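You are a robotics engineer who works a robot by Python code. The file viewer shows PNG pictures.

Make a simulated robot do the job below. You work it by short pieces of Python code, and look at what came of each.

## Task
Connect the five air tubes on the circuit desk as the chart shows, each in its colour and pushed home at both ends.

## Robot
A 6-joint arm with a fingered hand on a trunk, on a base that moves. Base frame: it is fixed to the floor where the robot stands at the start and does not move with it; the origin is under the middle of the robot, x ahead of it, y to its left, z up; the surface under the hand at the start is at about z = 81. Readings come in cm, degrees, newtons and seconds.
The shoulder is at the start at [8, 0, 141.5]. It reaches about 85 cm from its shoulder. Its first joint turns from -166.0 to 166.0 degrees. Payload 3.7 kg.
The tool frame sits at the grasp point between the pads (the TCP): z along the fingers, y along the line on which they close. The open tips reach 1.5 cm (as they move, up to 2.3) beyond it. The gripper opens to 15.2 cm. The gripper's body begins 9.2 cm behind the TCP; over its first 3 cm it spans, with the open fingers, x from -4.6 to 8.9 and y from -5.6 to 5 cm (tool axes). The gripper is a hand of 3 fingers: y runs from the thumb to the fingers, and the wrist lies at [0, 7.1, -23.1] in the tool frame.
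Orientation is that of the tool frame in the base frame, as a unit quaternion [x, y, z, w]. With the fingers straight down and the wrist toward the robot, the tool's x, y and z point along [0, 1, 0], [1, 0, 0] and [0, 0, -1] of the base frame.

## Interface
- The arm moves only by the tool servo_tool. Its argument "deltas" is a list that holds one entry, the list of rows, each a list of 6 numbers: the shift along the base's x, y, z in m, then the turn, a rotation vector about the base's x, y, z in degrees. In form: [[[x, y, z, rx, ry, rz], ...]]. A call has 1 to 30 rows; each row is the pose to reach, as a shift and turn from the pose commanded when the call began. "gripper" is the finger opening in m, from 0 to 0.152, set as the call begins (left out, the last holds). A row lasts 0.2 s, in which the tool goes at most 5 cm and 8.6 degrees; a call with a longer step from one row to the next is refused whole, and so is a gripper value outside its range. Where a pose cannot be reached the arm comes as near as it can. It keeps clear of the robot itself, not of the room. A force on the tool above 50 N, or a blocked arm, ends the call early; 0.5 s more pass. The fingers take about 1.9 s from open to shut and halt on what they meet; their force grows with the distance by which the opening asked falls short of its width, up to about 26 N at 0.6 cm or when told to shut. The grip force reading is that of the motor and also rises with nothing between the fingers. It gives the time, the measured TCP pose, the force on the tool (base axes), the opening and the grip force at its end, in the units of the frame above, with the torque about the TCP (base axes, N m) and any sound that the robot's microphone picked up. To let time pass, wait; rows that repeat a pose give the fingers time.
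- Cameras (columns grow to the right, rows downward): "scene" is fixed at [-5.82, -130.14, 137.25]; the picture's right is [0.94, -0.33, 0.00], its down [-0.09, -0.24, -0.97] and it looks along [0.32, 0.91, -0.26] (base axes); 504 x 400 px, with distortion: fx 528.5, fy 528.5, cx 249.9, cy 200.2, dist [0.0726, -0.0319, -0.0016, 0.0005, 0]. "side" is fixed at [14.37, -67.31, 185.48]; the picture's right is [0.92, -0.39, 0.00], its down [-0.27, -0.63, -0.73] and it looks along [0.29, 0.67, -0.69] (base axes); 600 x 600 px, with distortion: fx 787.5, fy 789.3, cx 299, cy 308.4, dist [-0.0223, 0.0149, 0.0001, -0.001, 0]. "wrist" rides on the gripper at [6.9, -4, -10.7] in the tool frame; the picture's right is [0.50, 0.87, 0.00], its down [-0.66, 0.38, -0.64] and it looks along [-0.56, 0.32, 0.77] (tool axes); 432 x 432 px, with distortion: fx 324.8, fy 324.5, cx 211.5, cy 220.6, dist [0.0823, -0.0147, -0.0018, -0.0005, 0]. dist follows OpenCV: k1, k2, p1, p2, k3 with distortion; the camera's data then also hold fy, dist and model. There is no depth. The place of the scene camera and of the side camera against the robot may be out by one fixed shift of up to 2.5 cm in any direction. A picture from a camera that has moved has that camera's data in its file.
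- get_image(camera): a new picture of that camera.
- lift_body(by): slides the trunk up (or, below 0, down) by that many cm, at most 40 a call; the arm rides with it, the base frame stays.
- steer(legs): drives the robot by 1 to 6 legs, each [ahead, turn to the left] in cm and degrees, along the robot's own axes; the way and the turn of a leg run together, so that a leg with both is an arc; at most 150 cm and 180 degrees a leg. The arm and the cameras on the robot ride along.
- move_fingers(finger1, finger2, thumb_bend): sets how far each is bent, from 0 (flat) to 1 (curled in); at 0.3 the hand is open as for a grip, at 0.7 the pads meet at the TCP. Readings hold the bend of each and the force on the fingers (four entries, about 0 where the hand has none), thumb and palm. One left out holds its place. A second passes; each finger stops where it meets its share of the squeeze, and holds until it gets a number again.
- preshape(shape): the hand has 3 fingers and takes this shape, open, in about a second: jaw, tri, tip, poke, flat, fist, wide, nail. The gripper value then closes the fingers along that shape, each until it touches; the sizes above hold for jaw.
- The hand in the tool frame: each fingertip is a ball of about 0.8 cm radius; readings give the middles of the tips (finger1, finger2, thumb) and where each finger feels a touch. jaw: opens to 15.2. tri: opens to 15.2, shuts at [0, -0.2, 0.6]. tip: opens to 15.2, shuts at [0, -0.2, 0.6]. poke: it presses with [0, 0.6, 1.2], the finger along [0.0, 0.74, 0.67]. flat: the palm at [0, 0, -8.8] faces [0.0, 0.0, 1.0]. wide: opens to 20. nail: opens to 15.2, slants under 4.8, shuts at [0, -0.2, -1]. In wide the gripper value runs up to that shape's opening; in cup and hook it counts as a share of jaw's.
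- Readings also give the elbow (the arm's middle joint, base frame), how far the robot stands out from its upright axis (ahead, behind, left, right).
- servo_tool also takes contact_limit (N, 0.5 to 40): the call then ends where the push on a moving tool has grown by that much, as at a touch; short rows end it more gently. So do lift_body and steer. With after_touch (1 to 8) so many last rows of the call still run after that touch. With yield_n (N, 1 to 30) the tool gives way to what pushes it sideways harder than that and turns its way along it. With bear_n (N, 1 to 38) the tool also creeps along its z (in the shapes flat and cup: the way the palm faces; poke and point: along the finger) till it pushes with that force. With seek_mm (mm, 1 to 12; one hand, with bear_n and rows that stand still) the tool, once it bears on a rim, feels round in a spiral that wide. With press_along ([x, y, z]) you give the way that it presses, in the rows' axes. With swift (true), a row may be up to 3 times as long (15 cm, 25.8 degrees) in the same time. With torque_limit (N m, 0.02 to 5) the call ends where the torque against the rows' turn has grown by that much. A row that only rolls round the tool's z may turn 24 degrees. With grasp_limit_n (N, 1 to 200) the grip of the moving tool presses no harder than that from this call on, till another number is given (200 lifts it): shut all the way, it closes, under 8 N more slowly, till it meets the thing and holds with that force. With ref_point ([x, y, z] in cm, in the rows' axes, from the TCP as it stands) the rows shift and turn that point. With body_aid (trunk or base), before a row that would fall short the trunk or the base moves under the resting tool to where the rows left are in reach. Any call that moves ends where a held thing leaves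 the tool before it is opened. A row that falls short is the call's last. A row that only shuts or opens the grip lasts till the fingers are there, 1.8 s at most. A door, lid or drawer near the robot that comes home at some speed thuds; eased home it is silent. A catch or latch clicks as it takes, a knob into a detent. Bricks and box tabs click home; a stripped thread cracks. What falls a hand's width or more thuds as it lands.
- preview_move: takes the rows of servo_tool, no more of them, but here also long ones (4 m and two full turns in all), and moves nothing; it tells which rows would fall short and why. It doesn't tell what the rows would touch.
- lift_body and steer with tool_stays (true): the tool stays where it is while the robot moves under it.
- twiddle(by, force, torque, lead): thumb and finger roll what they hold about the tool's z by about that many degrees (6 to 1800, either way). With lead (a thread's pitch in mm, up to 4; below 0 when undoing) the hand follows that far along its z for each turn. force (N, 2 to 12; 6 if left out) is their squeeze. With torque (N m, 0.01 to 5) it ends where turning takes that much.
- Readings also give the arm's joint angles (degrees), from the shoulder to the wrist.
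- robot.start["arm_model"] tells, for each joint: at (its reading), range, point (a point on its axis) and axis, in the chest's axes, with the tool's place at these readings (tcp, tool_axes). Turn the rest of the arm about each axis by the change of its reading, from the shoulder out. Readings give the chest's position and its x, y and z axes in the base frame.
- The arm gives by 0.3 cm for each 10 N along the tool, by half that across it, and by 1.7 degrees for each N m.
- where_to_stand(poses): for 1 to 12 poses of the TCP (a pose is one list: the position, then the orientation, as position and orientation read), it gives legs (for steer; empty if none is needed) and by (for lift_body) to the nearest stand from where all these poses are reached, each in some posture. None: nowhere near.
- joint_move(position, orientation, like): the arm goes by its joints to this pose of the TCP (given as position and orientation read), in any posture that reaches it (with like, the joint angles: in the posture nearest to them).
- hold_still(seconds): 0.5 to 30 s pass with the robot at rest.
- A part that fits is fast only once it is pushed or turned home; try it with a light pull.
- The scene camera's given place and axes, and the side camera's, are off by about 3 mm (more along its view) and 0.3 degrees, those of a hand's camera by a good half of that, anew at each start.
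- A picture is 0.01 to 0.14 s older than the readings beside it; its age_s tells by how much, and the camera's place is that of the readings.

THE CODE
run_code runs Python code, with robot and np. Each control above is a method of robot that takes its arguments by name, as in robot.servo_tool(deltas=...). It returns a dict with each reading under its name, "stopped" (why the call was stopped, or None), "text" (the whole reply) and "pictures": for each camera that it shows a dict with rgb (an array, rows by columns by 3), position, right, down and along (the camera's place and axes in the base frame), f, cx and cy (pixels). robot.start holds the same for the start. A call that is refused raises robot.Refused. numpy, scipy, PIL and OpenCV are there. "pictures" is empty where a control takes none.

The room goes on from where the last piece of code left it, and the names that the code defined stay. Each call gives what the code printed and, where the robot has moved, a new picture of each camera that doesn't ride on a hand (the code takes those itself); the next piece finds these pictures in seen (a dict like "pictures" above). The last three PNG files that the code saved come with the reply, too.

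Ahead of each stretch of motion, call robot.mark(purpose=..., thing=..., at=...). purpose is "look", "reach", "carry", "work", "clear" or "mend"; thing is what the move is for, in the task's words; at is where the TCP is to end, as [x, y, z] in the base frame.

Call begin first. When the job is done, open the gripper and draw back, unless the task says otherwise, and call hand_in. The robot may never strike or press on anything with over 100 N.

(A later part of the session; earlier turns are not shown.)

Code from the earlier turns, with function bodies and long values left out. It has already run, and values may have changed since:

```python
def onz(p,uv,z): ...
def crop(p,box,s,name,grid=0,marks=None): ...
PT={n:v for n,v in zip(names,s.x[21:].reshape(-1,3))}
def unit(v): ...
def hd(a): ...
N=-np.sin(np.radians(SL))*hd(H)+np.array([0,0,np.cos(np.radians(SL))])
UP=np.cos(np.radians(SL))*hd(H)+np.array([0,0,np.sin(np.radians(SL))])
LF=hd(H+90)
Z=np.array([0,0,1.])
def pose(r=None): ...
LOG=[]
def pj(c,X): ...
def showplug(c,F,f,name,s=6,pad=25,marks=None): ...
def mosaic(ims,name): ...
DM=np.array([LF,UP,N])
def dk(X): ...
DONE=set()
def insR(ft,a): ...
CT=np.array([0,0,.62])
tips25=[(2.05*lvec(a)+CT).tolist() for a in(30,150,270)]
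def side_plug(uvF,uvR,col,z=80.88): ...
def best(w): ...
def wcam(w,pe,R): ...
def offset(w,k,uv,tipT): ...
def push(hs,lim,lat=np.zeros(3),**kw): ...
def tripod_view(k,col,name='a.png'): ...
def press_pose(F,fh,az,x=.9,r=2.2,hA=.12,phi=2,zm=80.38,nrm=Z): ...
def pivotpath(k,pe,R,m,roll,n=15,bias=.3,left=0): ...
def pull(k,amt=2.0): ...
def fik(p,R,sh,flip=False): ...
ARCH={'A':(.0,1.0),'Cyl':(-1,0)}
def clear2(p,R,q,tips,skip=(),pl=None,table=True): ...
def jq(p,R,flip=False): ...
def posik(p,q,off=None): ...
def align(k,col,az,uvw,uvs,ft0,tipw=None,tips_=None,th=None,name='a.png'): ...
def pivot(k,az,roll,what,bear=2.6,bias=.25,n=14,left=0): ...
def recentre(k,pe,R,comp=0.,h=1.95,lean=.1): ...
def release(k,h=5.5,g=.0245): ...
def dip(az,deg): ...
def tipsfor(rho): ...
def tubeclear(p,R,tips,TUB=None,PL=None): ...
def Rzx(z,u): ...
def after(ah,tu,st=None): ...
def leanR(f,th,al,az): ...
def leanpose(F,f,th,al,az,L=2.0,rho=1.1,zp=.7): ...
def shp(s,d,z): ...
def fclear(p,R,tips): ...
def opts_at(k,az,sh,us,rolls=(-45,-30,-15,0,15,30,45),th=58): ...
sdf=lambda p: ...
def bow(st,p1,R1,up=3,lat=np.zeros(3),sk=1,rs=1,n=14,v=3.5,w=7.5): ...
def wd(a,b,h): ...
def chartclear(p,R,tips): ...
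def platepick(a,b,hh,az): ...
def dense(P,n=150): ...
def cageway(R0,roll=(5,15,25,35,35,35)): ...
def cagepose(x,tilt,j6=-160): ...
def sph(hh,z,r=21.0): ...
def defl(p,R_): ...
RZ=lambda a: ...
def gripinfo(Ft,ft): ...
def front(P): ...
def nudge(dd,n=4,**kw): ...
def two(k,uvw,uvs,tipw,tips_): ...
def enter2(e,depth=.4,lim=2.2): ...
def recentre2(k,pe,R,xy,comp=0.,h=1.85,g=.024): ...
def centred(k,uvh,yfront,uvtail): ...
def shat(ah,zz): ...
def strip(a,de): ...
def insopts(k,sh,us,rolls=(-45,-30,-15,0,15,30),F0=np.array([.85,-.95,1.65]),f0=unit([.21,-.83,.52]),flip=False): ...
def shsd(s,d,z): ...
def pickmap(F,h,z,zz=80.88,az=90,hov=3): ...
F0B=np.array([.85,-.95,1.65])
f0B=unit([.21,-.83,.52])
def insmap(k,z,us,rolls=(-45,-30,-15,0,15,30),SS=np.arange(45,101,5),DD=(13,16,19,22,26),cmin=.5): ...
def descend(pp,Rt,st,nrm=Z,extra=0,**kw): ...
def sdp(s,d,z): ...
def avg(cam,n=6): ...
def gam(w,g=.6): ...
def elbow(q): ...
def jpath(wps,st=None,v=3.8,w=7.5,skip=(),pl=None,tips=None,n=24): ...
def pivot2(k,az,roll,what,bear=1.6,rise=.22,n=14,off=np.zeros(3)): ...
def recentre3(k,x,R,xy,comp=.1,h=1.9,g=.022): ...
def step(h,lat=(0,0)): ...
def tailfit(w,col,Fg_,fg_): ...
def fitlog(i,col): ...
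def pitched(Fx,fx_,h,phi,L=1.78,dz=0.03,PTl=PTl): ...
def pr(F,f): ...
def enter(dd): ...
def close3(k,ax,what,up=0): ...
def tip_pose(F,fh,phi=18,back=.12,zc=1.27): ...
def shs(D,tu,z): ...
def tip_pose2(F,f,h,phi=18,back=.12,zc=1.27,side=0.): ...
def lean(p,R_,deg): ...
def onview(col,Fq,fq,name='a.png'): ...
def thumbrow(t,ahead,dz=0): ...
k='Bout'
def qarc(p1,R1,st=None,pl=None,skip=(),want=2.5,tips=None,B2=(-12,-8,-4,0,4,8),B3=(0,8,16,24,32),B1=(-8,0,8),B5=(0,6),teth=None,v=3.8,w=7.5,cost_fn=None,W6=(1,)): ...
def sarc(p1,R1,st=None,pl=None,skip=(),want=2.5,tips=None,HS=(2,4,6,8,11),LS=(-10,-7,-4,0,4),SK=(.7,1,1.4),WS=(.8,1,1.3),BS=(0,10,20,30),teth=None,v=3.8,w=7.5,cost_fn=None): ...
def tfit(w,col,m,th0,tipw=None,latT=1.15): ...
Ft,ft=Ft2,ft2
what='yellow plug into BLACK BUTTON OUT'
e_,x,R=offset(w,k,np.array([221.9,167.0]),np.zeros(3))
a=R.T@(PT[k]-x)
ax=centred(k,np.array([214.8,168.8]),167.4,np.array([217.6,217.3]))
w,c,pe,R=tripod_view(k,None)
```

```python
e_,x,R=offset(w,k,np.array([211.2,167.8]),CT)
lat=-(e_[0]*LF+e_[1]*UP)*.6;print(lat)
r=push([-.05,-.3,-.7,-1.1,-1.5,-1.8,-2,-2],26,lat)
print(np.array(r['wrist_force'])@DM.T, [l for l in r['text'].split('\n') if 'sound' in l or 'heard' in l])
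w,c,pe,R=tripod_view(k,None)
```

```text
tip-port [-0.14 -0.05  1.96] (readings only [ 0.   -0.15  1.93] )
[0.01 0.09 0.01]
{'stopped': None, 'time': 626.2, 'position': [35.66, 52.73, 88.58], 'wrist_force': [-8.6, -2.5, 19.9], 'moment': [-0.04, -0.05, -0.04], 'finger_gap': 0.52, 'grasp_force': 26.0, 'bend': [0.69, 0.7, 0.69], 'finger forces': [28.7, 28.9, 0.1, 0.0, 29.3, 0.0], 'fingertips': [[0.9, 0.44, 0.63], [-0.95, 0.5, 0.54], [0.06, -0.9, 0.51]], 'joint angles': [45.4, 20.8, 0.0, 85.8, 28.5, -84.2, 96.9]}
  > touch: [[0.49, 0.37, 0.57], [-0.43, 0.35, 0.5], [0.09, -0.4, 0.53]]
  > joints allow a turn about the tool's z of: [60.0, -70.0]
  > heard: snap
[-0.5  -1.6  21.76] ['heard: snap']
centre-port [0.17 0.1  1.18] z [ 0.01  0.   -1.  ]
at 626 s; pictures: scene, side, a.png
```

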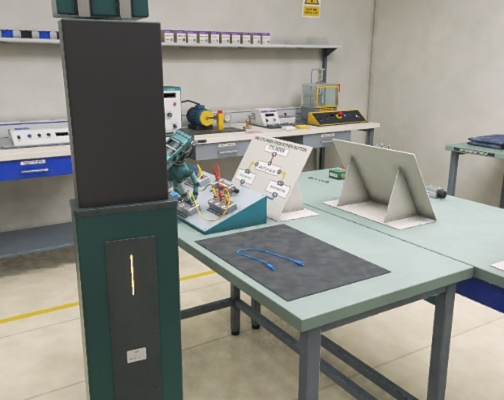

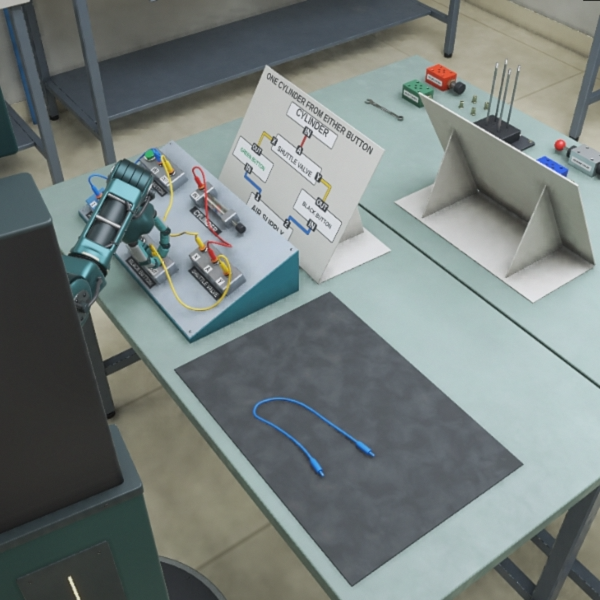

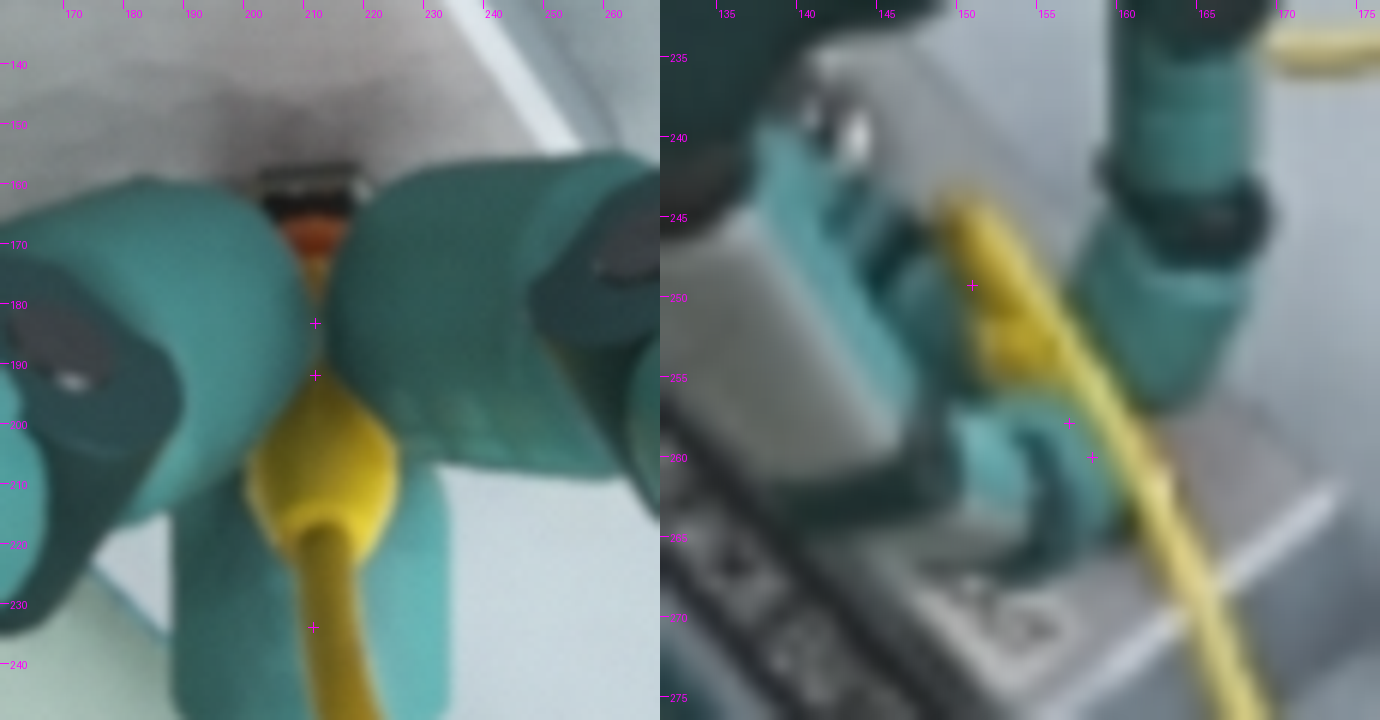

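```python
r=pull(k,(21.76+6.5)/14.8)
w,c,pe,R=tripod_view(k,None)
```

```text
{'stopped': None, 'time': 627.6, 'position': [35.44, 52.62, 88.57], 'wrist_force': [2.9, 3.3, -2.7], 'moment': [0.06, -0.02, 0.0], 'finger_gap': 0.48, 'grasp_force': 26.0, 'bend': [0.69, 0.7, 0.69], 'finger forces': [24.9, 22.6, 0.0, 0.0, 24.8, 0.0], 'fingertips': [[0.9, 0.44, 0.63], [-0.95, 0.5, 0.54], [-0.05, -0.91, 0.61]], 'joint angles': [45.3, 20.3, 0.0, 87.8, 28.2, -86.0, 98.1]}
  > mean force: [2.41, 3.68, -2.57]
  > touch: [[0.5, 0.33, 0.57], [-0.39, 0.35, 0.5], [0.06, -0.38, 0.6]]
  > joints allow a turn about the tool's z of: [60.0, -50.0]
[ 2.56  2.43 -3.76] travel 0.07238215252162927
centre-port [ 0.08 -0.06  1.33] z [-0.   -0.01 -1.  ]
at 628 s; pictures: scene, side, a.png
```

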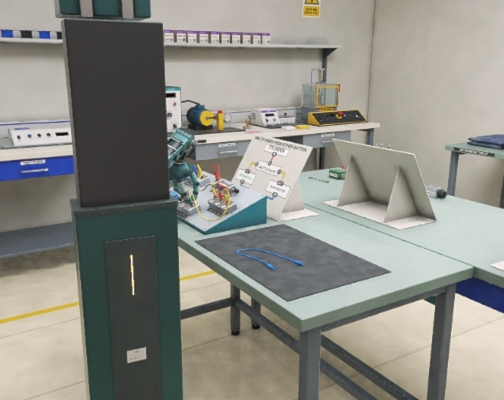

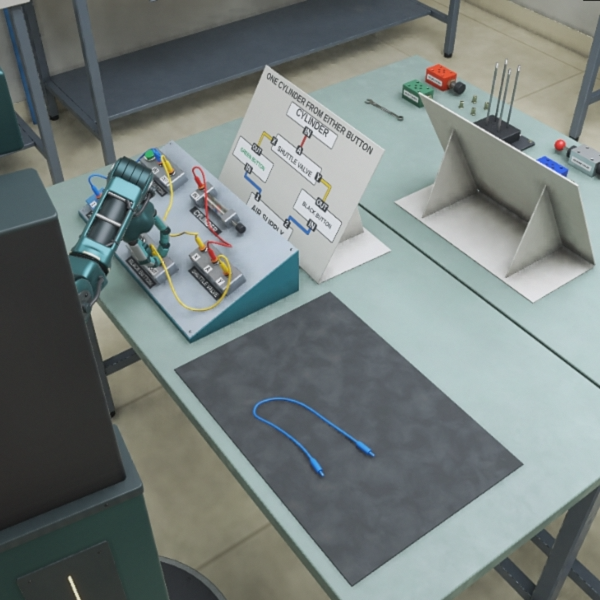

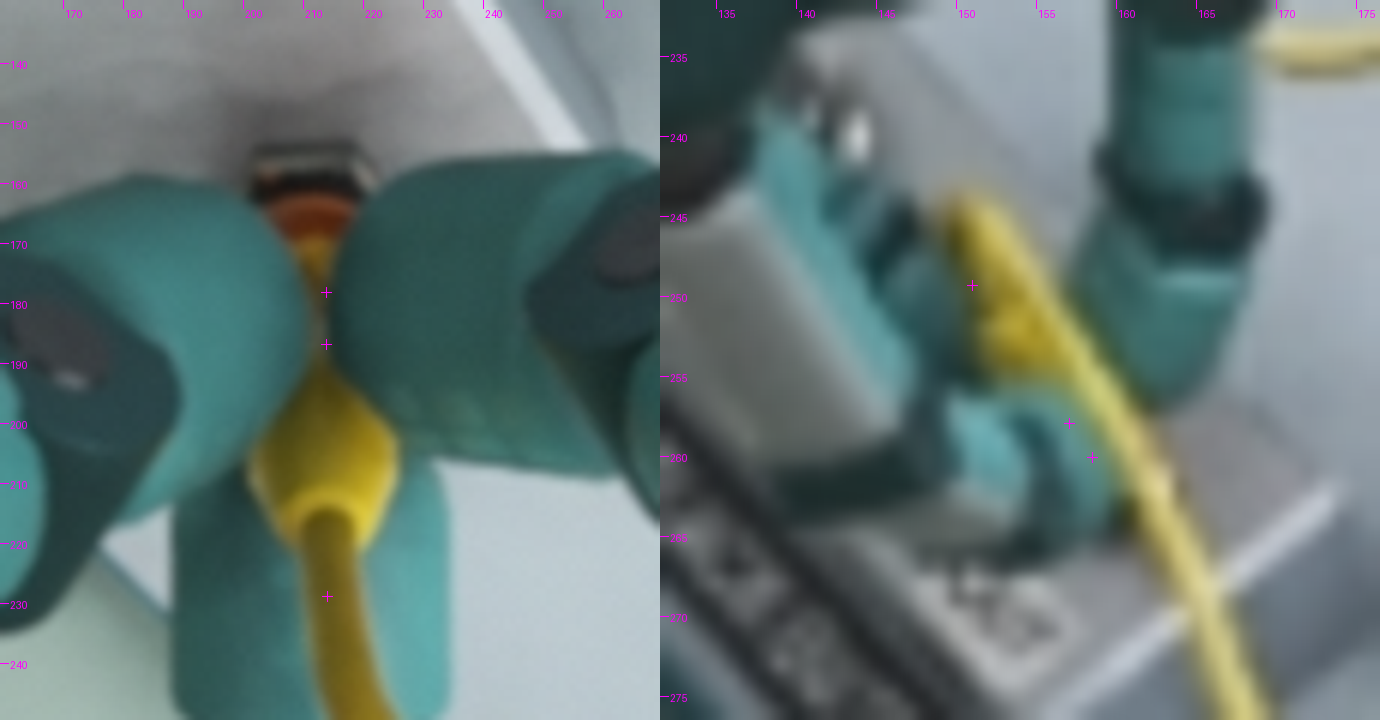

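```python
h0=dk(pose()[0])[0,2];f=step(.22,(.08,.08));print('travel',dk(pose()[0])[0,2]-h0)
w,c,pe,R=tripod_view(k,None)
```

```text
{'stopped': None, 'time': 628.7, 'position': [35.36, 52.51, 88.73], 'wrist_force': [2.7, 3.3, -6.4], 'moment': [0.01, 0.04, 0.0], 'finger_gap': 0.48, 'grasp_force': 26.4, 'bend': [0.69, 0.7, 0.69], 'finger forces': [24.1, 22.2, 0.0, 0.0, 24.4, 0.0], 'fingertips': [[0.9, 0.44, 0.63], [-0.95, 0.5, 0.54], [-0.05, -0.91, 0.61]], 'joint angles': [45.3, 20.5, 0.0, 87.9, 28.2, -86.3, 98.3]}
  > mean force: [2.75, 3.92, -5.94]
  > touch: [[0.49, 0.25, 0.59], [-0.35, 0.22, 0.52], [-0.02, -0.36, 0.57]]
  > joints allow a turn about the tool's z of: [60.0, -50.0]
force [ 3.2   1.31 -6.8 ]
travel 0.18547431156583682
centre-port [-0.   -0.06  1.43] z [-0.   -0.01 -1.  ]
at 629 s; pictures: scene, side, a.png
```

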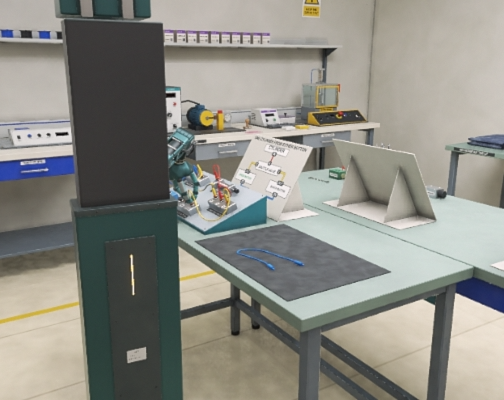

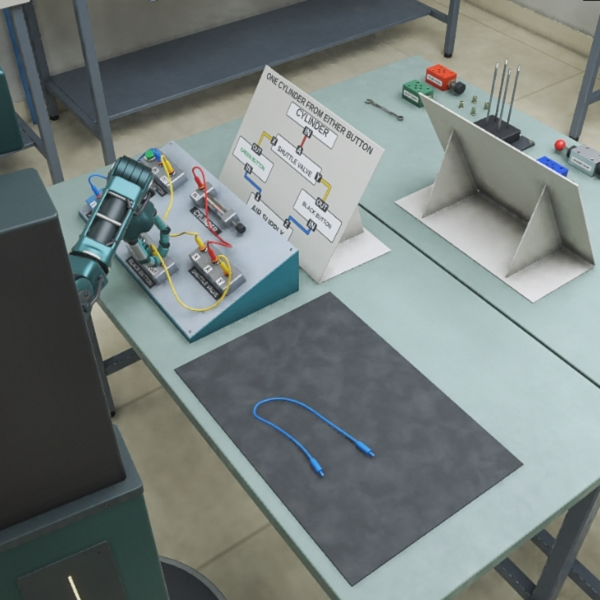

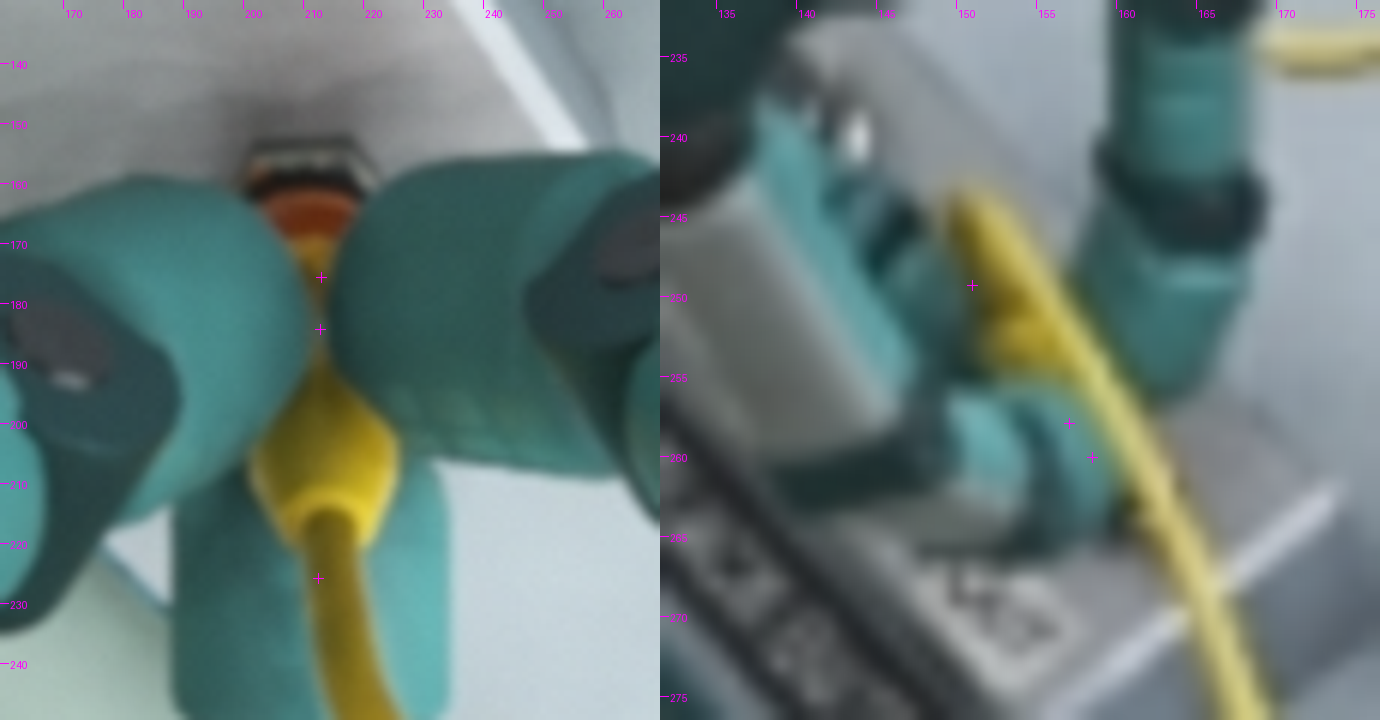

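```python
DONE.add('Bout');ARCH['Bout']=(-.9,-.3)
sd_=avg('side',16)
Fa,fa=side_plug((369.5,453),(356,442),'b');Fb,fb=side_plug((319.5,470),(310,457),'b')
for F,f in((Fa,fa),(Fb,fb)): print(F,np.degrees(np.arctan2(f[1],f[0])),sdf(F))
mosaic([showplug(sd_,Fa,fa,None,14,10),showplug(sd_,Fb,fb,None,14,10),crop(sd_,(235,380,395,490),5,None,10)],'a.png')
TB=[(356,442),(330,424),(305,406),(285,399),(266,400),(255,407),(254,414),(264,421),(285,433),(300,445),(310,457)]
print(np.array([onz(sd_,u,80.6) for u in TB]).round(1))
```

```text
F [55.69 -1.42 80.88] f [ 38.31 -92.37  -0.01] head -67.5 rms 0.59 {}
F [46.65 -1.58 80.88] f [ 12.22 -99.25  -0.02] head -83.0 rms 0.65 {}
[55.69 -1.42 80.88] -67.47197105772936 (np.float64(26.661943362208127), np.float64(-19.712352611134285))
[46.65 -1.58 80.88] -82.98070515330903 (np.float64(28.539676373770256), np.float64(-10.868035241628135))
[[54.8  1.6 80.6]
 [52.4  6.7 80.6]
 [50.  12.  80.6]
 [47.4 14.8 80.6]
 [44.3 15.9 80.6]
 [42.  15.2 80.6]
 [41.3 13.8 80.6]
 [42.3 11.7 80.6]
 [44.6  7.9 80.6]
 [45.9  4.7 80.6]
 [46.5  1.8 80.6]]
at 629 s; pictures: a.png
```

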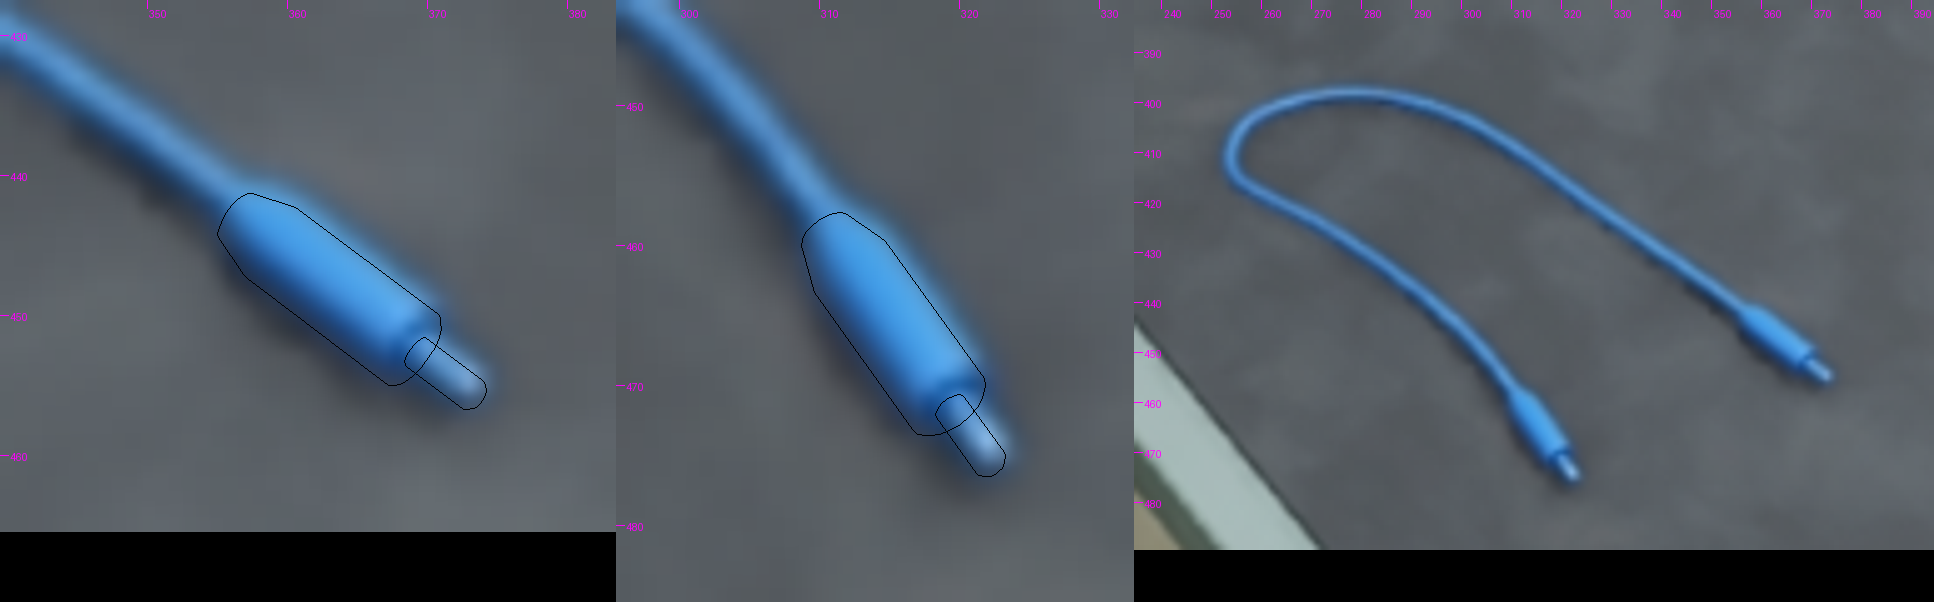

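```python
def pickq(F,h,sh,zz=80.88):
    p,R=press_pose(np.array([F[0],F[1],zz]),hd(h),90,r=2.07,x=.93,zm=zz-.5,phi=-1)
    a=fik(p,R,sh)[0];b=fik(p+2.6*Z,R,sh)[0]
    return '-' if np.isnan(a).any() else '%d/%d/%d'%(a[2],b[4],b[5])
GR=[(F0B,f0B),(Ft,ft)];print(GR)
TIPS=[[1.3,.72,.8],[-.85,.5,.62],[0,-1.1,.7]]
def insq(k,sh,u,ro):
    o=[]
    for F_,f_ in GR:
        R_=insR(f_,u);p=PT[k]+.62*N-R_@F_;pp=pivotpath(k,p,R_,F_-1.87*f_,ro,n=6)
        seq=[(p+1.6*N,R_),(p,R_)]+pp+[(pp[-1][0]-1.3*N,pp[-1][1]),(pp[-1][0]+4.5*N,pp[-1][1])]
        Q=np.array([fik(a,b,sh)[0] for a,b in seq])
        if np.isnan(Q).any(): return '-'
        o.append((Q[:,2].min(),Q[:,4].min(),Q[:,5].max()))
    o=np.array(o);return '%d/%d/%d'%(o[:,0].min(),o[:,1].min(),o[:,2].max())
for D in (0,6,10,13,16):
  for z in (137.4,140,142,144):
    sh=shat(D,z)
    print('D%2d z%d'%(D,z),'B',pickq(Fb,-83,sh),'A',pickq(Fa,-67.5,sh),'| 2nd',pickq(sdp(53,-7,0),-77,sh),pickq(sdp(53,-12,0),-72,sh),'| Bin',insq('Bin',sh,135,-45),insq('Bin',sh,150,-45),'| S2',insq('S2',sh,150,-45),insq('S2',sh,165,-45),insq('S2',sh,180,-30))
```

```text
[(array([ 0.85, -0.95,  1.65]), array([ 0.21, -0.83,  0.52])), (array([ 0.  , -0.82,  2.03]), array([-0.04, -0.76,  0.65]))]
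D 0 z137 B 75/-87/-111 A 49/-71/-117 | 2nd 94/-110/-90 84/-104/-93 | Bin - 24/-92/119 | S2 - - -
D 0 z140 B 69/-82/-107 A 38/-65/-112 | 2nd 88/-106/-86 78/-100/-90 | Bin - - | S2 - - -
D 0 z142 B 63/-79/-104 A 23/-60/-108 | 2nd 84/-103/-84 73/-97/-87 | Bin - - | S2 - - -
D 0 z144 B 57/-75/-101 A - | 2nd 78/-99/-81 67/-93/-84 | Bin - - | S2 - - -
D 6 z137 B 69/-81/-115 A 38/-63/-120 | 2nd 97/-104/-98 88/-99/-101 | Bin 44/-93/129 59/-98/116 | S2 - - -
D 6 z140 B 62/-76/-112 A - | 2nd 92/-100/-95 82/-95/-97 | Bin 29/-88/127 50/-94/114 | S2 - - -
D 6 z142 B 56/-72/-109 A - | 2nd 87/-97/-92 77/-92/-95 | Bin - 41/-90/112 | S2 - - -
D 6 z144 B 48/-68/-106 A - | 2nd 82/-94/-89 72/-88/-92 | Bin - 25/-86/110 | S2 - - -
D10 z137 B 63/-76/-118 A 17/-57/-121 | 2nd 99/-100/-104 89/-96/-106 | Bin 61/-97/126 72/-102/113 | S2 - - 47/-109/85
D10 z140 B 55/-71/-115 A - | 2nd 93/-96/-100 84/-92/-102 | Bin 52/-92/124 64/-97/111 | S2 - - 33/-104/83
D10 z142 B 48/-67/-112 A - | 2nd 88/-93/-97 79/-88/-100 | Bin 44/-88/122 57/-94/109 | S2 - - -
D10 z144 B 38/-63/-108 A - | 2nd 83/-89/-95 73/-85/-97 | Bin 31/-83/121 49/-90/107 | S2 - - -
D13 z137 B 57/-72/-120 A - | 2nd 99/-97/-108 90/-93/-110 | Bin 70/-99/123 79/-105/111 | S2 - 40/-98/110 59/-114/85
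D13 z140 B 48/-67/-116 A - | 2nd 93/-93/-104 84/-89/-106 | Bin 63/-94/121 72/-100/108 | S2 - 15/-94/108 50/-109/83
D13 z142 B 40/-63/-113 A - | 2nd 89/-89/-102 79/-85/-104 | Bin 56/-90/119 66/-96/106 | S2 - - 40/-105/81
D13 z144 B 25/-58/-108 A - | 2nd 84/-86/-99 74/-82/-101 | Bin 48/-85/117 59/-93/104 | S2 - - 23/-101/87
D16 z137 B 49/-68/-121 A - | 2nd 98/-94/-112 89/-90/-113 | Bin 78/-101/120 86/-107/108 | S2 34/-93/121 55/-102/109 69/-118/85
D16 z140 B 39/-63/-117 A - | 2nd 93/-89/-109 84/-86/-110 | Bin 71/-96/117 79/-103/105 | S2 - 44/-97/107 61/-113/83
D16 z142 B 25/-58/-113 A - | 2nd 88/-86/-106 79/-82/-107 | Bin 65/-92/115 74/-99/103 | S2 - 32/-94/105 53/-110/81
D16 z144 B - A - | 2nd 83/-82/-103 73/-79/-105 | Bin 58/-87/113 67/-95/100 | S2 - - 44/-106/79
at 629 s; pictures: none, as the robot has not moved
```

```python
r=release(k,5.0)
w,c,pe,R=tripod_view(k,None);crop(w,(0,0,432,432),2,'b.png',20)
```

```text
{'stopped': None, 'time': 630.7, 'position': [33.88, 52.28, 93.61], 'wrist_force': [0.3, -0.1, 0.4], 'moment': [0.01, 0.0, 0.01], 'finger_gap': 2.46, 'grasp_force': 0.1, 'bend': [0.63, 0.63, 0.63], 'finger forces': [0.0, 0.0, 0.1, 0.0, 0.1, 0.1], 'fingertips': [[1.86, 1.02, 0.56], [-1.76, 0.98, 0.7], [0.01, -1.97, 0.6]], 'joint angles': [43.8, 20.8, 0.0, 98.0, 27.7, -94.6, 104.2]}
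  > joints allow a turn about the tool's z of: [60.0, -30.0]
centre-port [0.13 0.14 6.54] z [ 0.   -0.01 -1.  ]
at 631 s; pictures: scene, side, a.png, b.png
```

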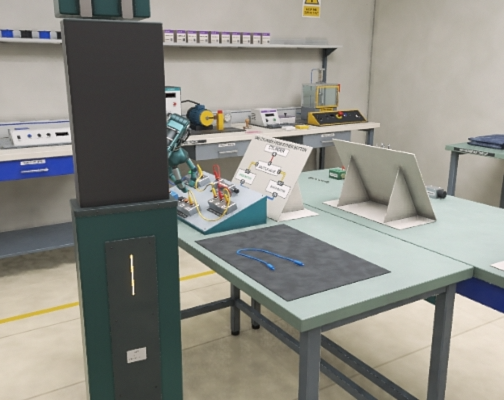

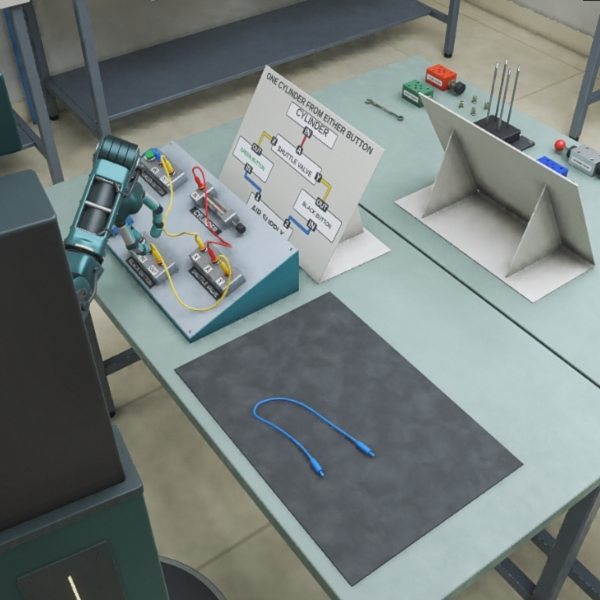

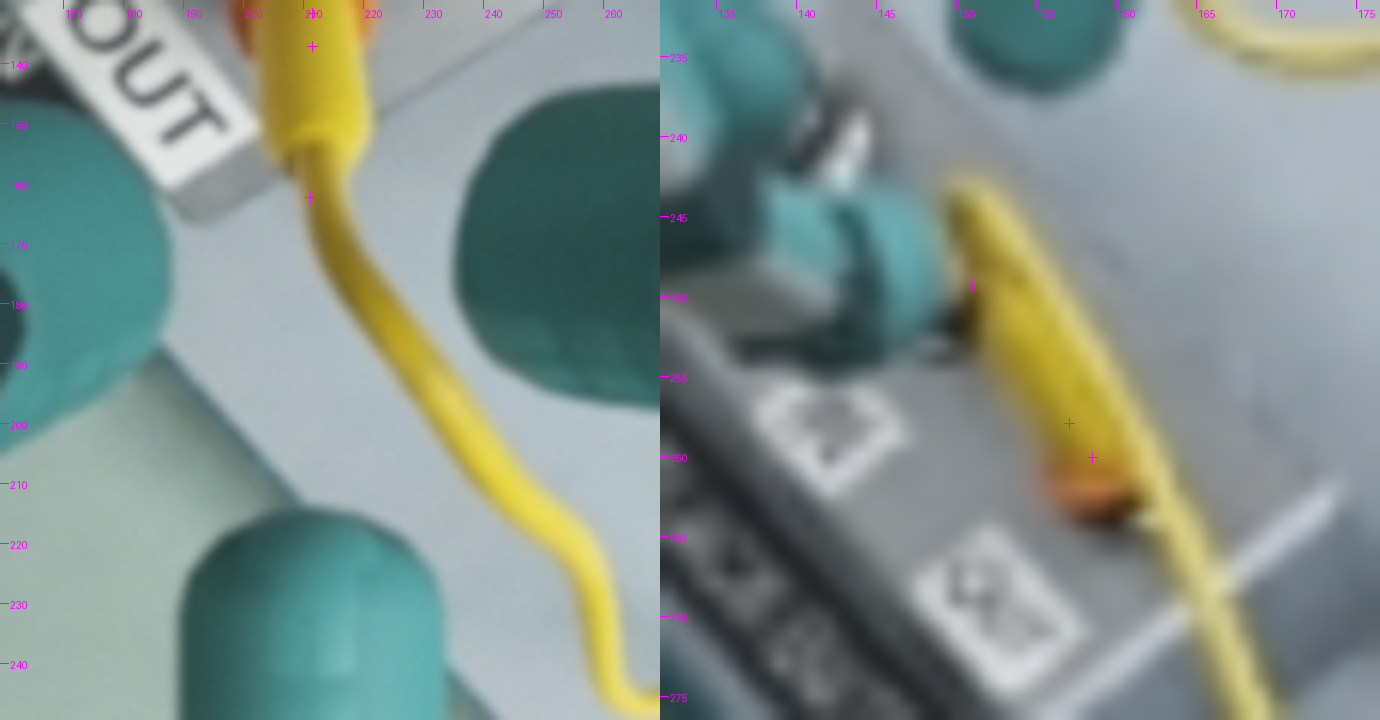

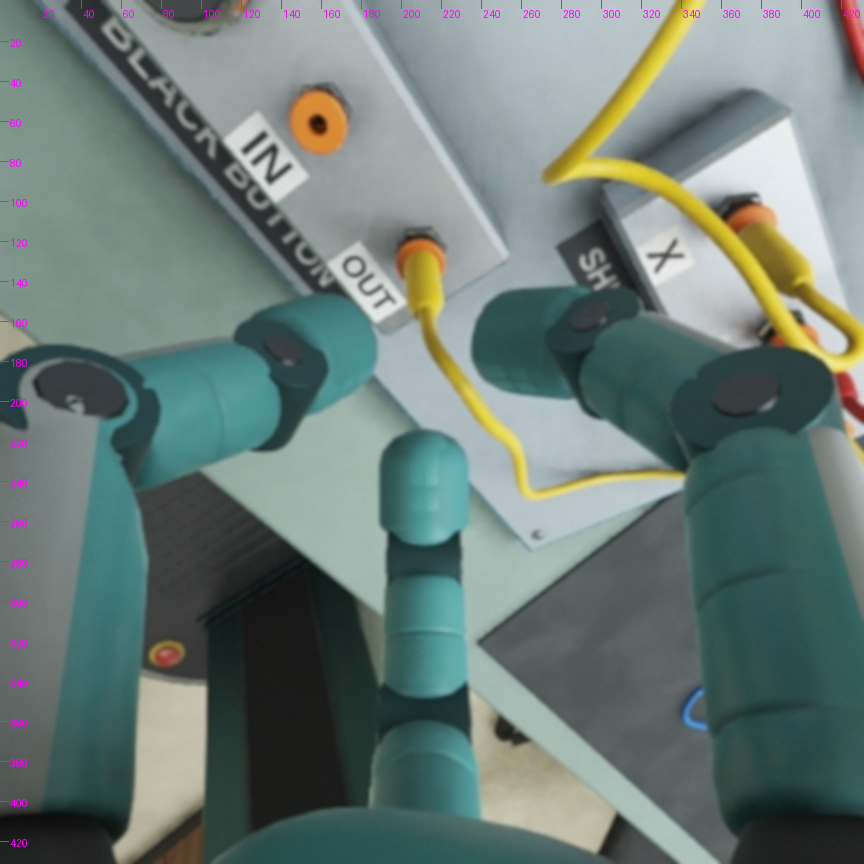

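```python
ii=[i for i,l in enumerate(LOG) if l['tag']=='at Bout'][1];ims=[]
for l in (LOG[ii],LOG[-1]):
    pe_,R_=best(l);c_=wcam(l,pe_,R_);u_=pj(c_,PT['X']+1.2*N)[0].astype(int)
    ims.append(showplug(gam(c_,.8),PT['X']+.05*N,-N,None,8,14))
pe_,R_=best(LOG[-1]);ims.append(showplug(wcam(LOG[-1],pe_,R_),PT['Bout']+.05*N,-N,None,8,14))
mosaic(ims,'a.png')
pp,Rt=press_pose(Fa,fa,90,r=2.07,x=.93,phi=-1)
ps,st=sarc(pp+2.4*Z,Rt,tips=tips25,HS=(3,5,8),LS=(-7,-4,0),SK=(1,1.4),WS=(.8,1),BS=(0,10,20))
```

```text
0 candidates
Traceback (most recent call last):
  File "code488", line 8, in <module>
    ps,st=sarc(pp+2.4*Z,Rt,tips=tips25,HS=(3,5,8),LS=(-7,-4,0),SK=(1,1.4),WS=(.8,1),BS=(0,10,20))
          ~~~~^^^^^^^^^^^^^^^^^^^^^^^^^^^^^^^^^^^^^^^^^^^^^^^^^^^^^^^^^^^^^^^^^^^^^^^^^^^^^^^^^^^
  File "code470", line 22, in sarc
    cost,ln,hh,ll,sk,ws,bs,W,cl,Qs=min(res,key=lambda x:x[0]);print('bow',hh,ll,sk,ws,bs,'len %.0f cost %.0f'%(ln,cost),'j5',Qs[:,4].round().tolist());W[-1]=(p1,R1)
                                   ~~~^^^^^^^^^^^^^^^^^^^^^^^
ValueError: min() iterable argument is empty
at 631 s; pictures: a.png
```

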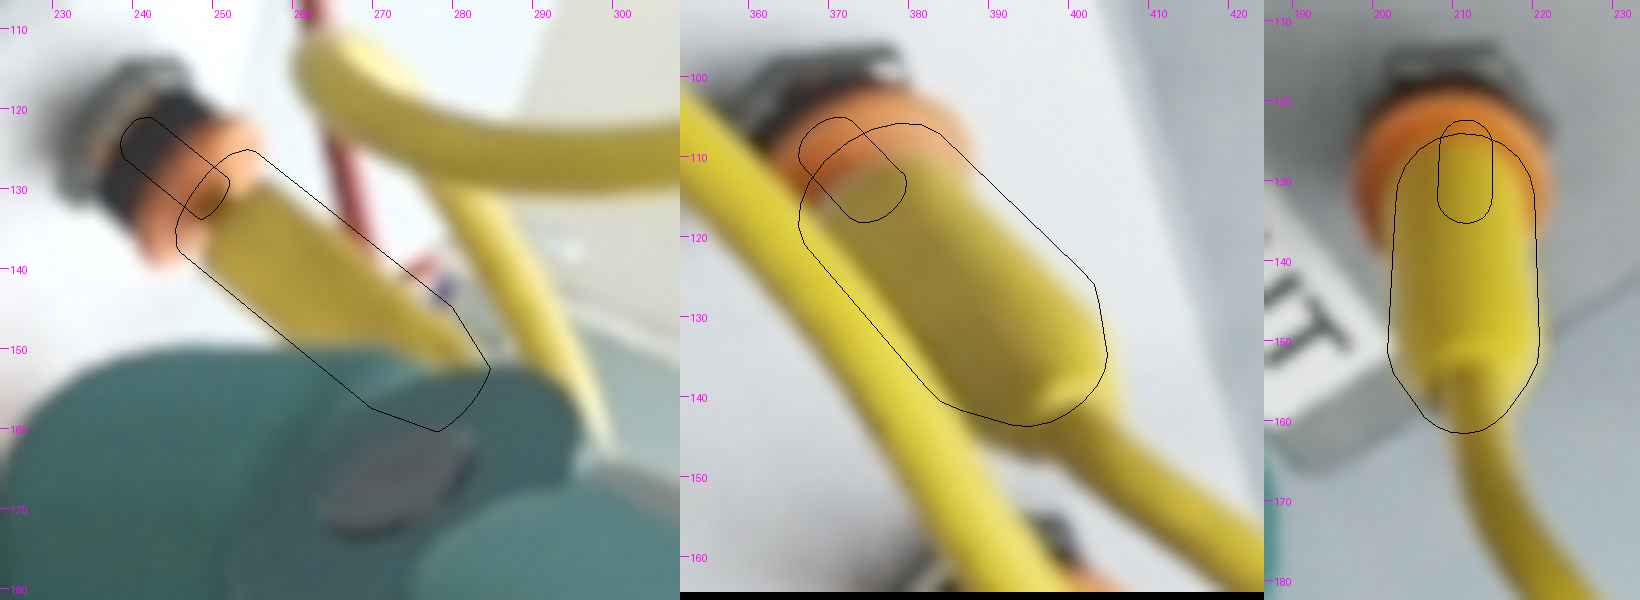

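```python
def sightings(k,i0=0):
    out=[]
    for i,l in enumerate(LOG):
        if i<i0: continue
        try: pe_,R_=best(l)
        except Exception: continue
        c_=wcam(l,pe_,R_);d=PT[k]-c_['position']
        if d@c_['along']<5: continue
        u_=pj(c_,PT[k]+np.outer([0,2],N))
        if (u_>10).all() and (u_<422).all() and unit(d)@c_['along']>.7: out.append((i,l['tag'],round(float(np.linalg.norm(d))),int(np.degrees(np.arccos(-unit(d)@N))),u_[0].round().astype(int).tolist()))
    return out
for x in sightings('X',100): print(x)
```

```text
(100, 'tripod X', 15, 31, [211, 171])
(101, 'pushed X', 15, 32, [214, 180])
(102, 'left X', 20, 23, [216, 123])
(128, 'over bridge', 21, 45, [256, 167])
(129, 'around bridge', 18, 53, [270, 211])
(130, 'caged', 18, 53, [270, 211])
(131, 'caged up', 21, 37, [305, 129])
(134, 'laid', 16, 12, [223, 47])
(135, 'laid', 17, 38, [358, 172])
(136, 'over mat', 35, 52, [297, 279])
(137, 'over mat', 35, 54, [304, 288])
(138, 'over mat', 36, 47, [247, 265])
(158, 'at Gout', 35, 85, [11, 309])
(159, 'at Gout', 35, 85, [13, 313])
(160, 'at Gout', 35, 86, [16, 314])
(161, 'tripod Gout', 36, 67, [237, 393])
(162, 'tripod Gout', 36, 67, [230, 394])
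(163, 'tripod Gout', 36, 68, [229, 396])
(165, 'Gout done', 38, 60, [228, 344])
(166, 'after steer', 41, 37, [406, 186])
(180, 'strip end', 51, 78, [118, 250])
(181, 'at S1', 45, 80, [121, 302])
(182, 'at S1', 45, 81, [125, 307])
(183, 'at S1', 45, 82, [127, 309])
(184, 'deeper', 45, 82, [127, 309])
(192, 'fallen', 44, 67, [334, 387])
(193, 'after steer', 43, 67, [334, 386])
(203, 'at S1', 47, 78, [188, 278])
(204, 'at S1', 47, 80, [194, 288])
(205, 'at S1', 46, 81, [196, 290])
(206, 'at S1', 46, 81, [196, 291])
(207, 'at S1', 47, 81, [196, 291])
(208, 'at S1', 46, 81, [197, 291])
(209, 'at S1', 47, 81, [197, 291])
(214, 'S1 done', 44, 65, [353, 372])
(215, 'after steer', 44, 65, [352, 371])
(224, 'at Gin', 42, 80, [115, 281])
(225, 'swung', 42, 80, [115, 281])
(226, 'at Gin', 42, 81, [119, 290])
(227, 'at Gin', 42, 82, [123, 293])
(228, 'at Gin', 42, 83, [124, 293])
(229, 'at Gin', 42, 83, [125, 295])
(235, 'after Gin', 41, 63, [318, 354])
(292, 'at Bout', 23, 67, [250, 131])
(293, 'at Bout', 23, 67, [250, 131])
(294, 'at Bout', 23, 70, [269, 130])
(295, 'at Bout', 23, 70, [269, 135])
(296, 'at Bout', 23, 71, [274, 137])
(297, 'at Bout', 23, 72, [275, 139])
(304, 'tripod Bout', 21, 32, [375, 114])
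at 631 s; pictures: none, as the robot has not moved
```

```python
def seatview(k,idx,s=8,pad=12,gap=.05):
    ims=[]
    for i in idx:
        l=LOG[i];pe_,R_=best(l);c_=wcam(l,pe_,R_);d=np.linalg.norm(PT[k]-c_['position'])
        ims.append(showplug(gam(c_,.8),PT[k]+gap*N,-N,None,int(round(s*d/22)),int(pad*22/d)))
    return ims
mosaic(seatview('X',(102,128,131,136),7),'a.png');mosaic(seatview('X',(165,166,294,297),7),'b.png')
```

```text
at 631 s; pictures: a.png, b.png
```

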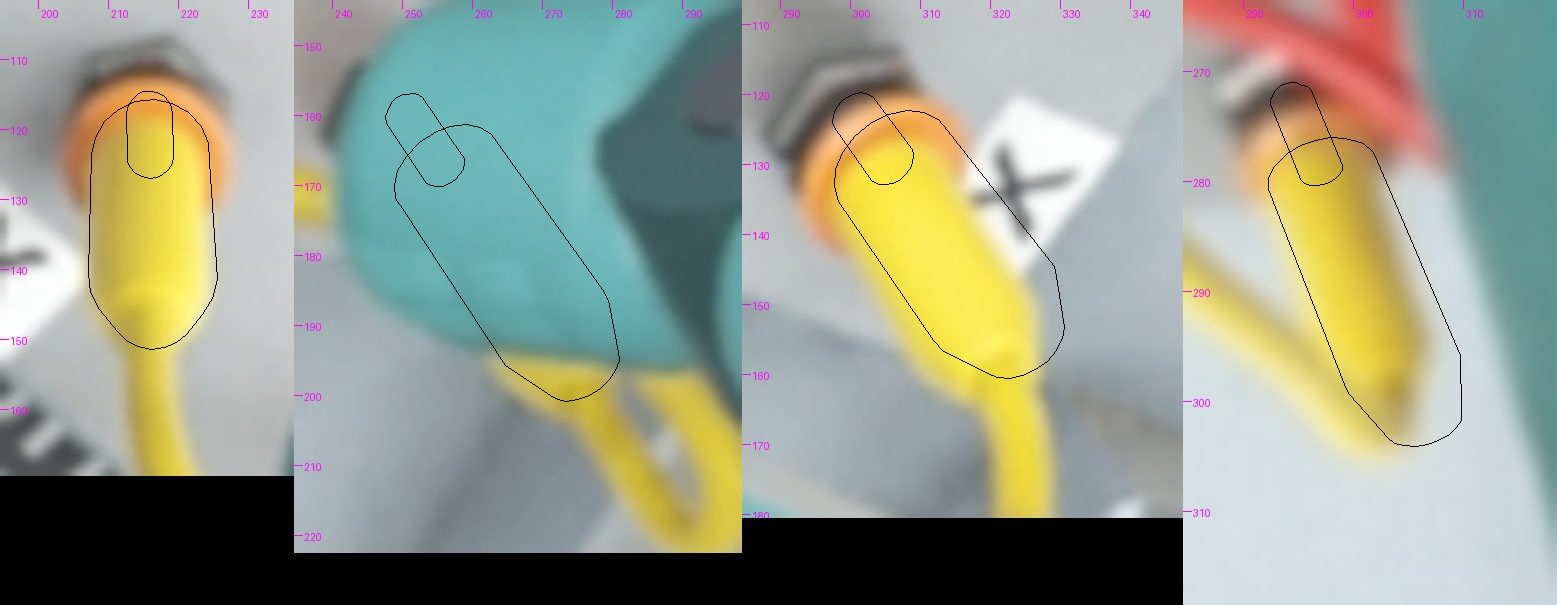

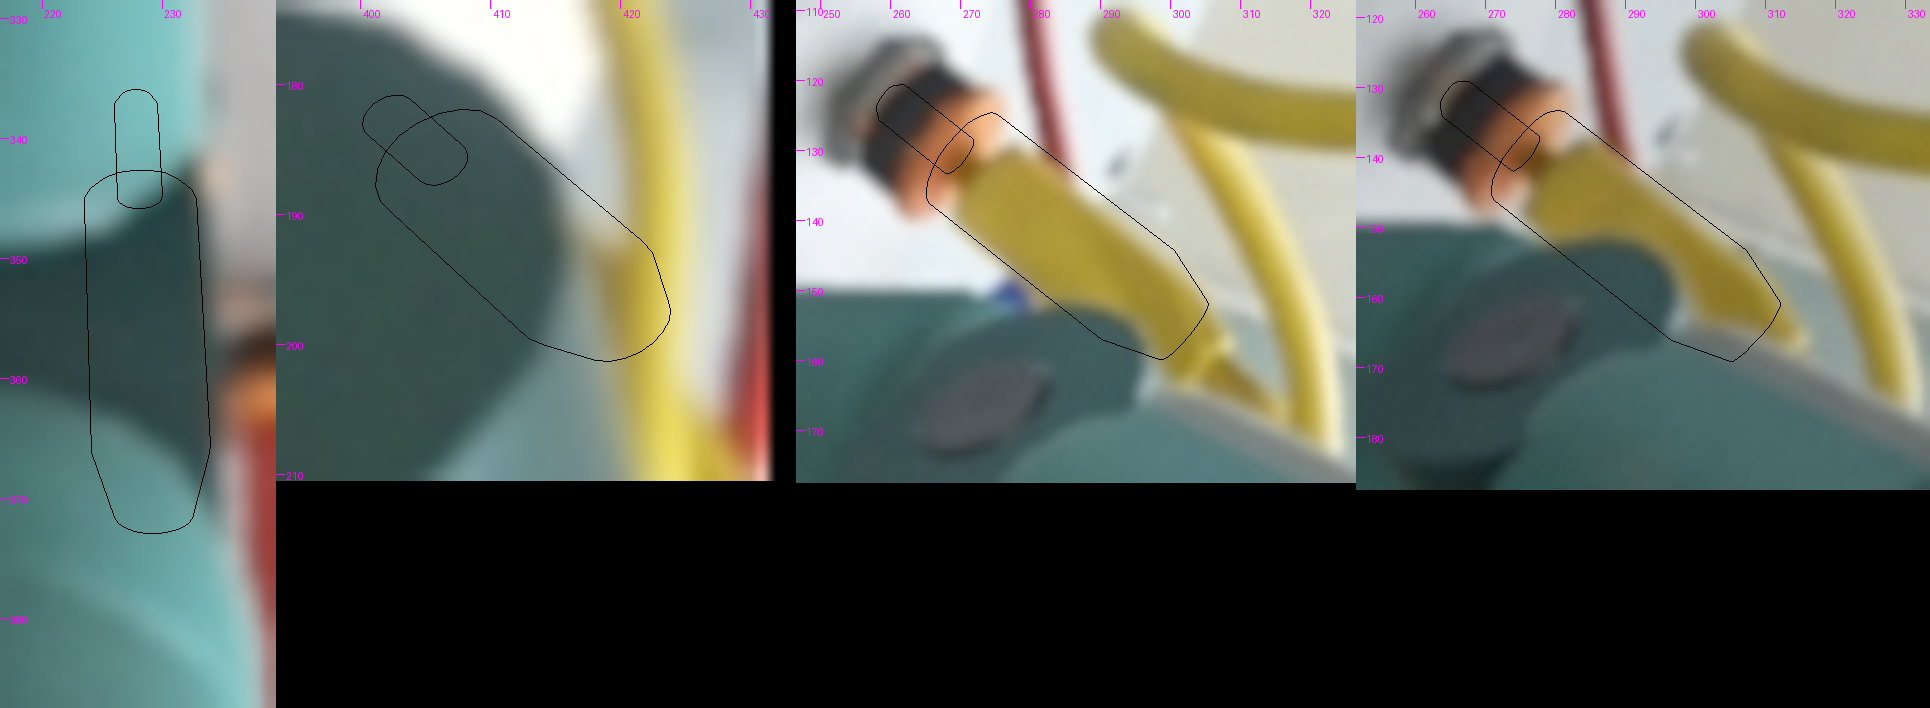

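```python
for kk,i0 in (('A',45),('Cyl',80),('Gout',164),('S1',214),('Gin',234),('Y',265)):
    print(kk,[x for x in sightings(kk,i0) if x[3]>45 and x[2]<36])
```

```text
A [(69, 'at Cyl', 34, 76, [132, 275]), (70, 'at Cyl', 33, 81, [114, 294]), (71, 'at Cyl', 33, 82, [120, 301]), (72, 'tripod Cyl', 32, 64, [239, 373]), (73, 'tripod Cyl', 32, 65, [242, 375]), (74, 'beside', 32, 65, [242, 375]), (75, 'tripod Cyl', 32, 64, [231, 374]), (76, 'tripod Cyl', 32, 65, [235, 376]), (77, 'left Cyl', 35, 57, [234, 322]), (95, 'at X', 19, 72, [181, 158]), (96, 'at X', 19, 76, [197, 174]), (129, 'around bridge', 16, 48, [318, 138]), (130, 'caged', 16, 48, [318, 138]), (136, 'over mat', 31, 47, [297, 248]), (137, 'over mat', 32, 50, [302, 259]), (179, 'edge', 34, 69, [275, 49]), (260, 'at Y', 15, 65, [235, 41]), (261, 'at Y', 14, 67, [240, 64]), (262, 'at Y', 14, 70, [254, 77]), (263, 'at Y', 14, 71, [258, 80]), (264, 'entered Y', 14, 71, [261, 78]), (292, 'at Bout', 27, 71, [240, 172]), (293, 'at Bout', 27, 71, [240, 172]), (294, 'at Bout', 27, 73, [257, 171]), (295, 'at Bout', 26, 73, [257, 176]), (296, 'at Bout', 26, 74, [261, 177]), (297, 'at Bout', 26, 74, [262, 179])]
Cyl [(128, 'over bridge', 28, 58, [76, 309]), (129, 'around bridge', 25, 66, [58, 369]), (130, 'caged', 25, 66, [58, 369]), (131, 'caged up', 26, 49, [96, 256]), (135, 'laid', 23, 55, [98, 297]), (157, 'at Gout', 23, 80, [129, 190]), (158, 'at Gout', 24, 83, [145, 199]), (159, 'at Gout', 24, 84, [149, 204]), (160, 'at Gout', 24, 84, [151, 205]), (161, 'tripod Gout', 22, 52, [306, 282]), (162, 'tripod Gout', 22, 52, [294, 283]), (163, 'tripod Gout', 22, 52, [294, 286]), (164, 'tripod Gout', 21, 54, [300, 298]), (224, 'at Gin', 29, 76, [184, 205]), (225, 'swung', 29, 76, [184, 205]), (226, 'at Gin', 29, 78, [190, 217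]), (227, 'at Gin', 29, 79, [195, 221]), (228, 'at Gin', 29, 80, [196, 222]), (229, 'at Gin', 29, 80, [197, 224]), (230, 'tripod Gin', 25, 57, [373, 302]), (231, 'tripod Gin', 25, 57, [368, 300]), (232, 'tripod Gin', 25, 56, [367, 298]), (233, 'tripod Gin', 25, 57, [368, 307]), (234, 'tripod Gin', 25, 57, [369, 302]), (235, 'after Gin', 28, 48, [342, 246])]
Gout [(181, 'at S1', 31, 76, [260, 176]), (182, 'at S1', 31, 78, [266, 183]), (183, 'at S1', 31, 78, [269, 186]), (184, 'deeper', 31, 78, [269, 186]), (203, 'at S1', 31, 73, [293, 139]), (204, 'at S1', 31, 75, [302, 153]), (205, 'at S1', 30, 76, [308, 155]), (206, 'at S1', 30, 76, [307, 157]), (207, 'at S1', 30, 77, [308, 157]), (208, 'at S1', 30, 77, [309, 157]), (209, 'at S1', 31, 77, [310, 157]), (224, 'at Gin', 19, 69, [166, 168]), (225, 'swung', 19, 69, [166, 168]), (226, 'at Gin', 19, 72, [175, 186]), (227, 'at Gin', 19, 74, [183, 193]), (228, 'at Gin', 19, 75, [186, 194]), (229, 'at Gin', 19, 75, [187, 197])]
S1 []
Gin []
Y [(292, 'at Bout', 30, 73, [233, 201]), (293, 'at Bout', 30, 73, [233, 201]), (294, 'at Bout', 30, 75, [247, 201]), (295, 'at Bout', 30, 75, [247, 205]), (296, 'at Bout', 30, 76, [251, 207]), (297, 'at Bout', 30, 76, [251, 208])]
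at 631 s; pictures: none, as the robot has not moved
```

```python
mosaic(seatview('A',(260,263),6)+seatview('Cyl',(157,161),6),'a.png');mosaic(seatview('Gout',(203,224),6)+seatview('Cyl',(232,),6)+seatview('X',(180,),6),'b.png')
```

```text
at 631 s; pictures: a.png, b.png
```

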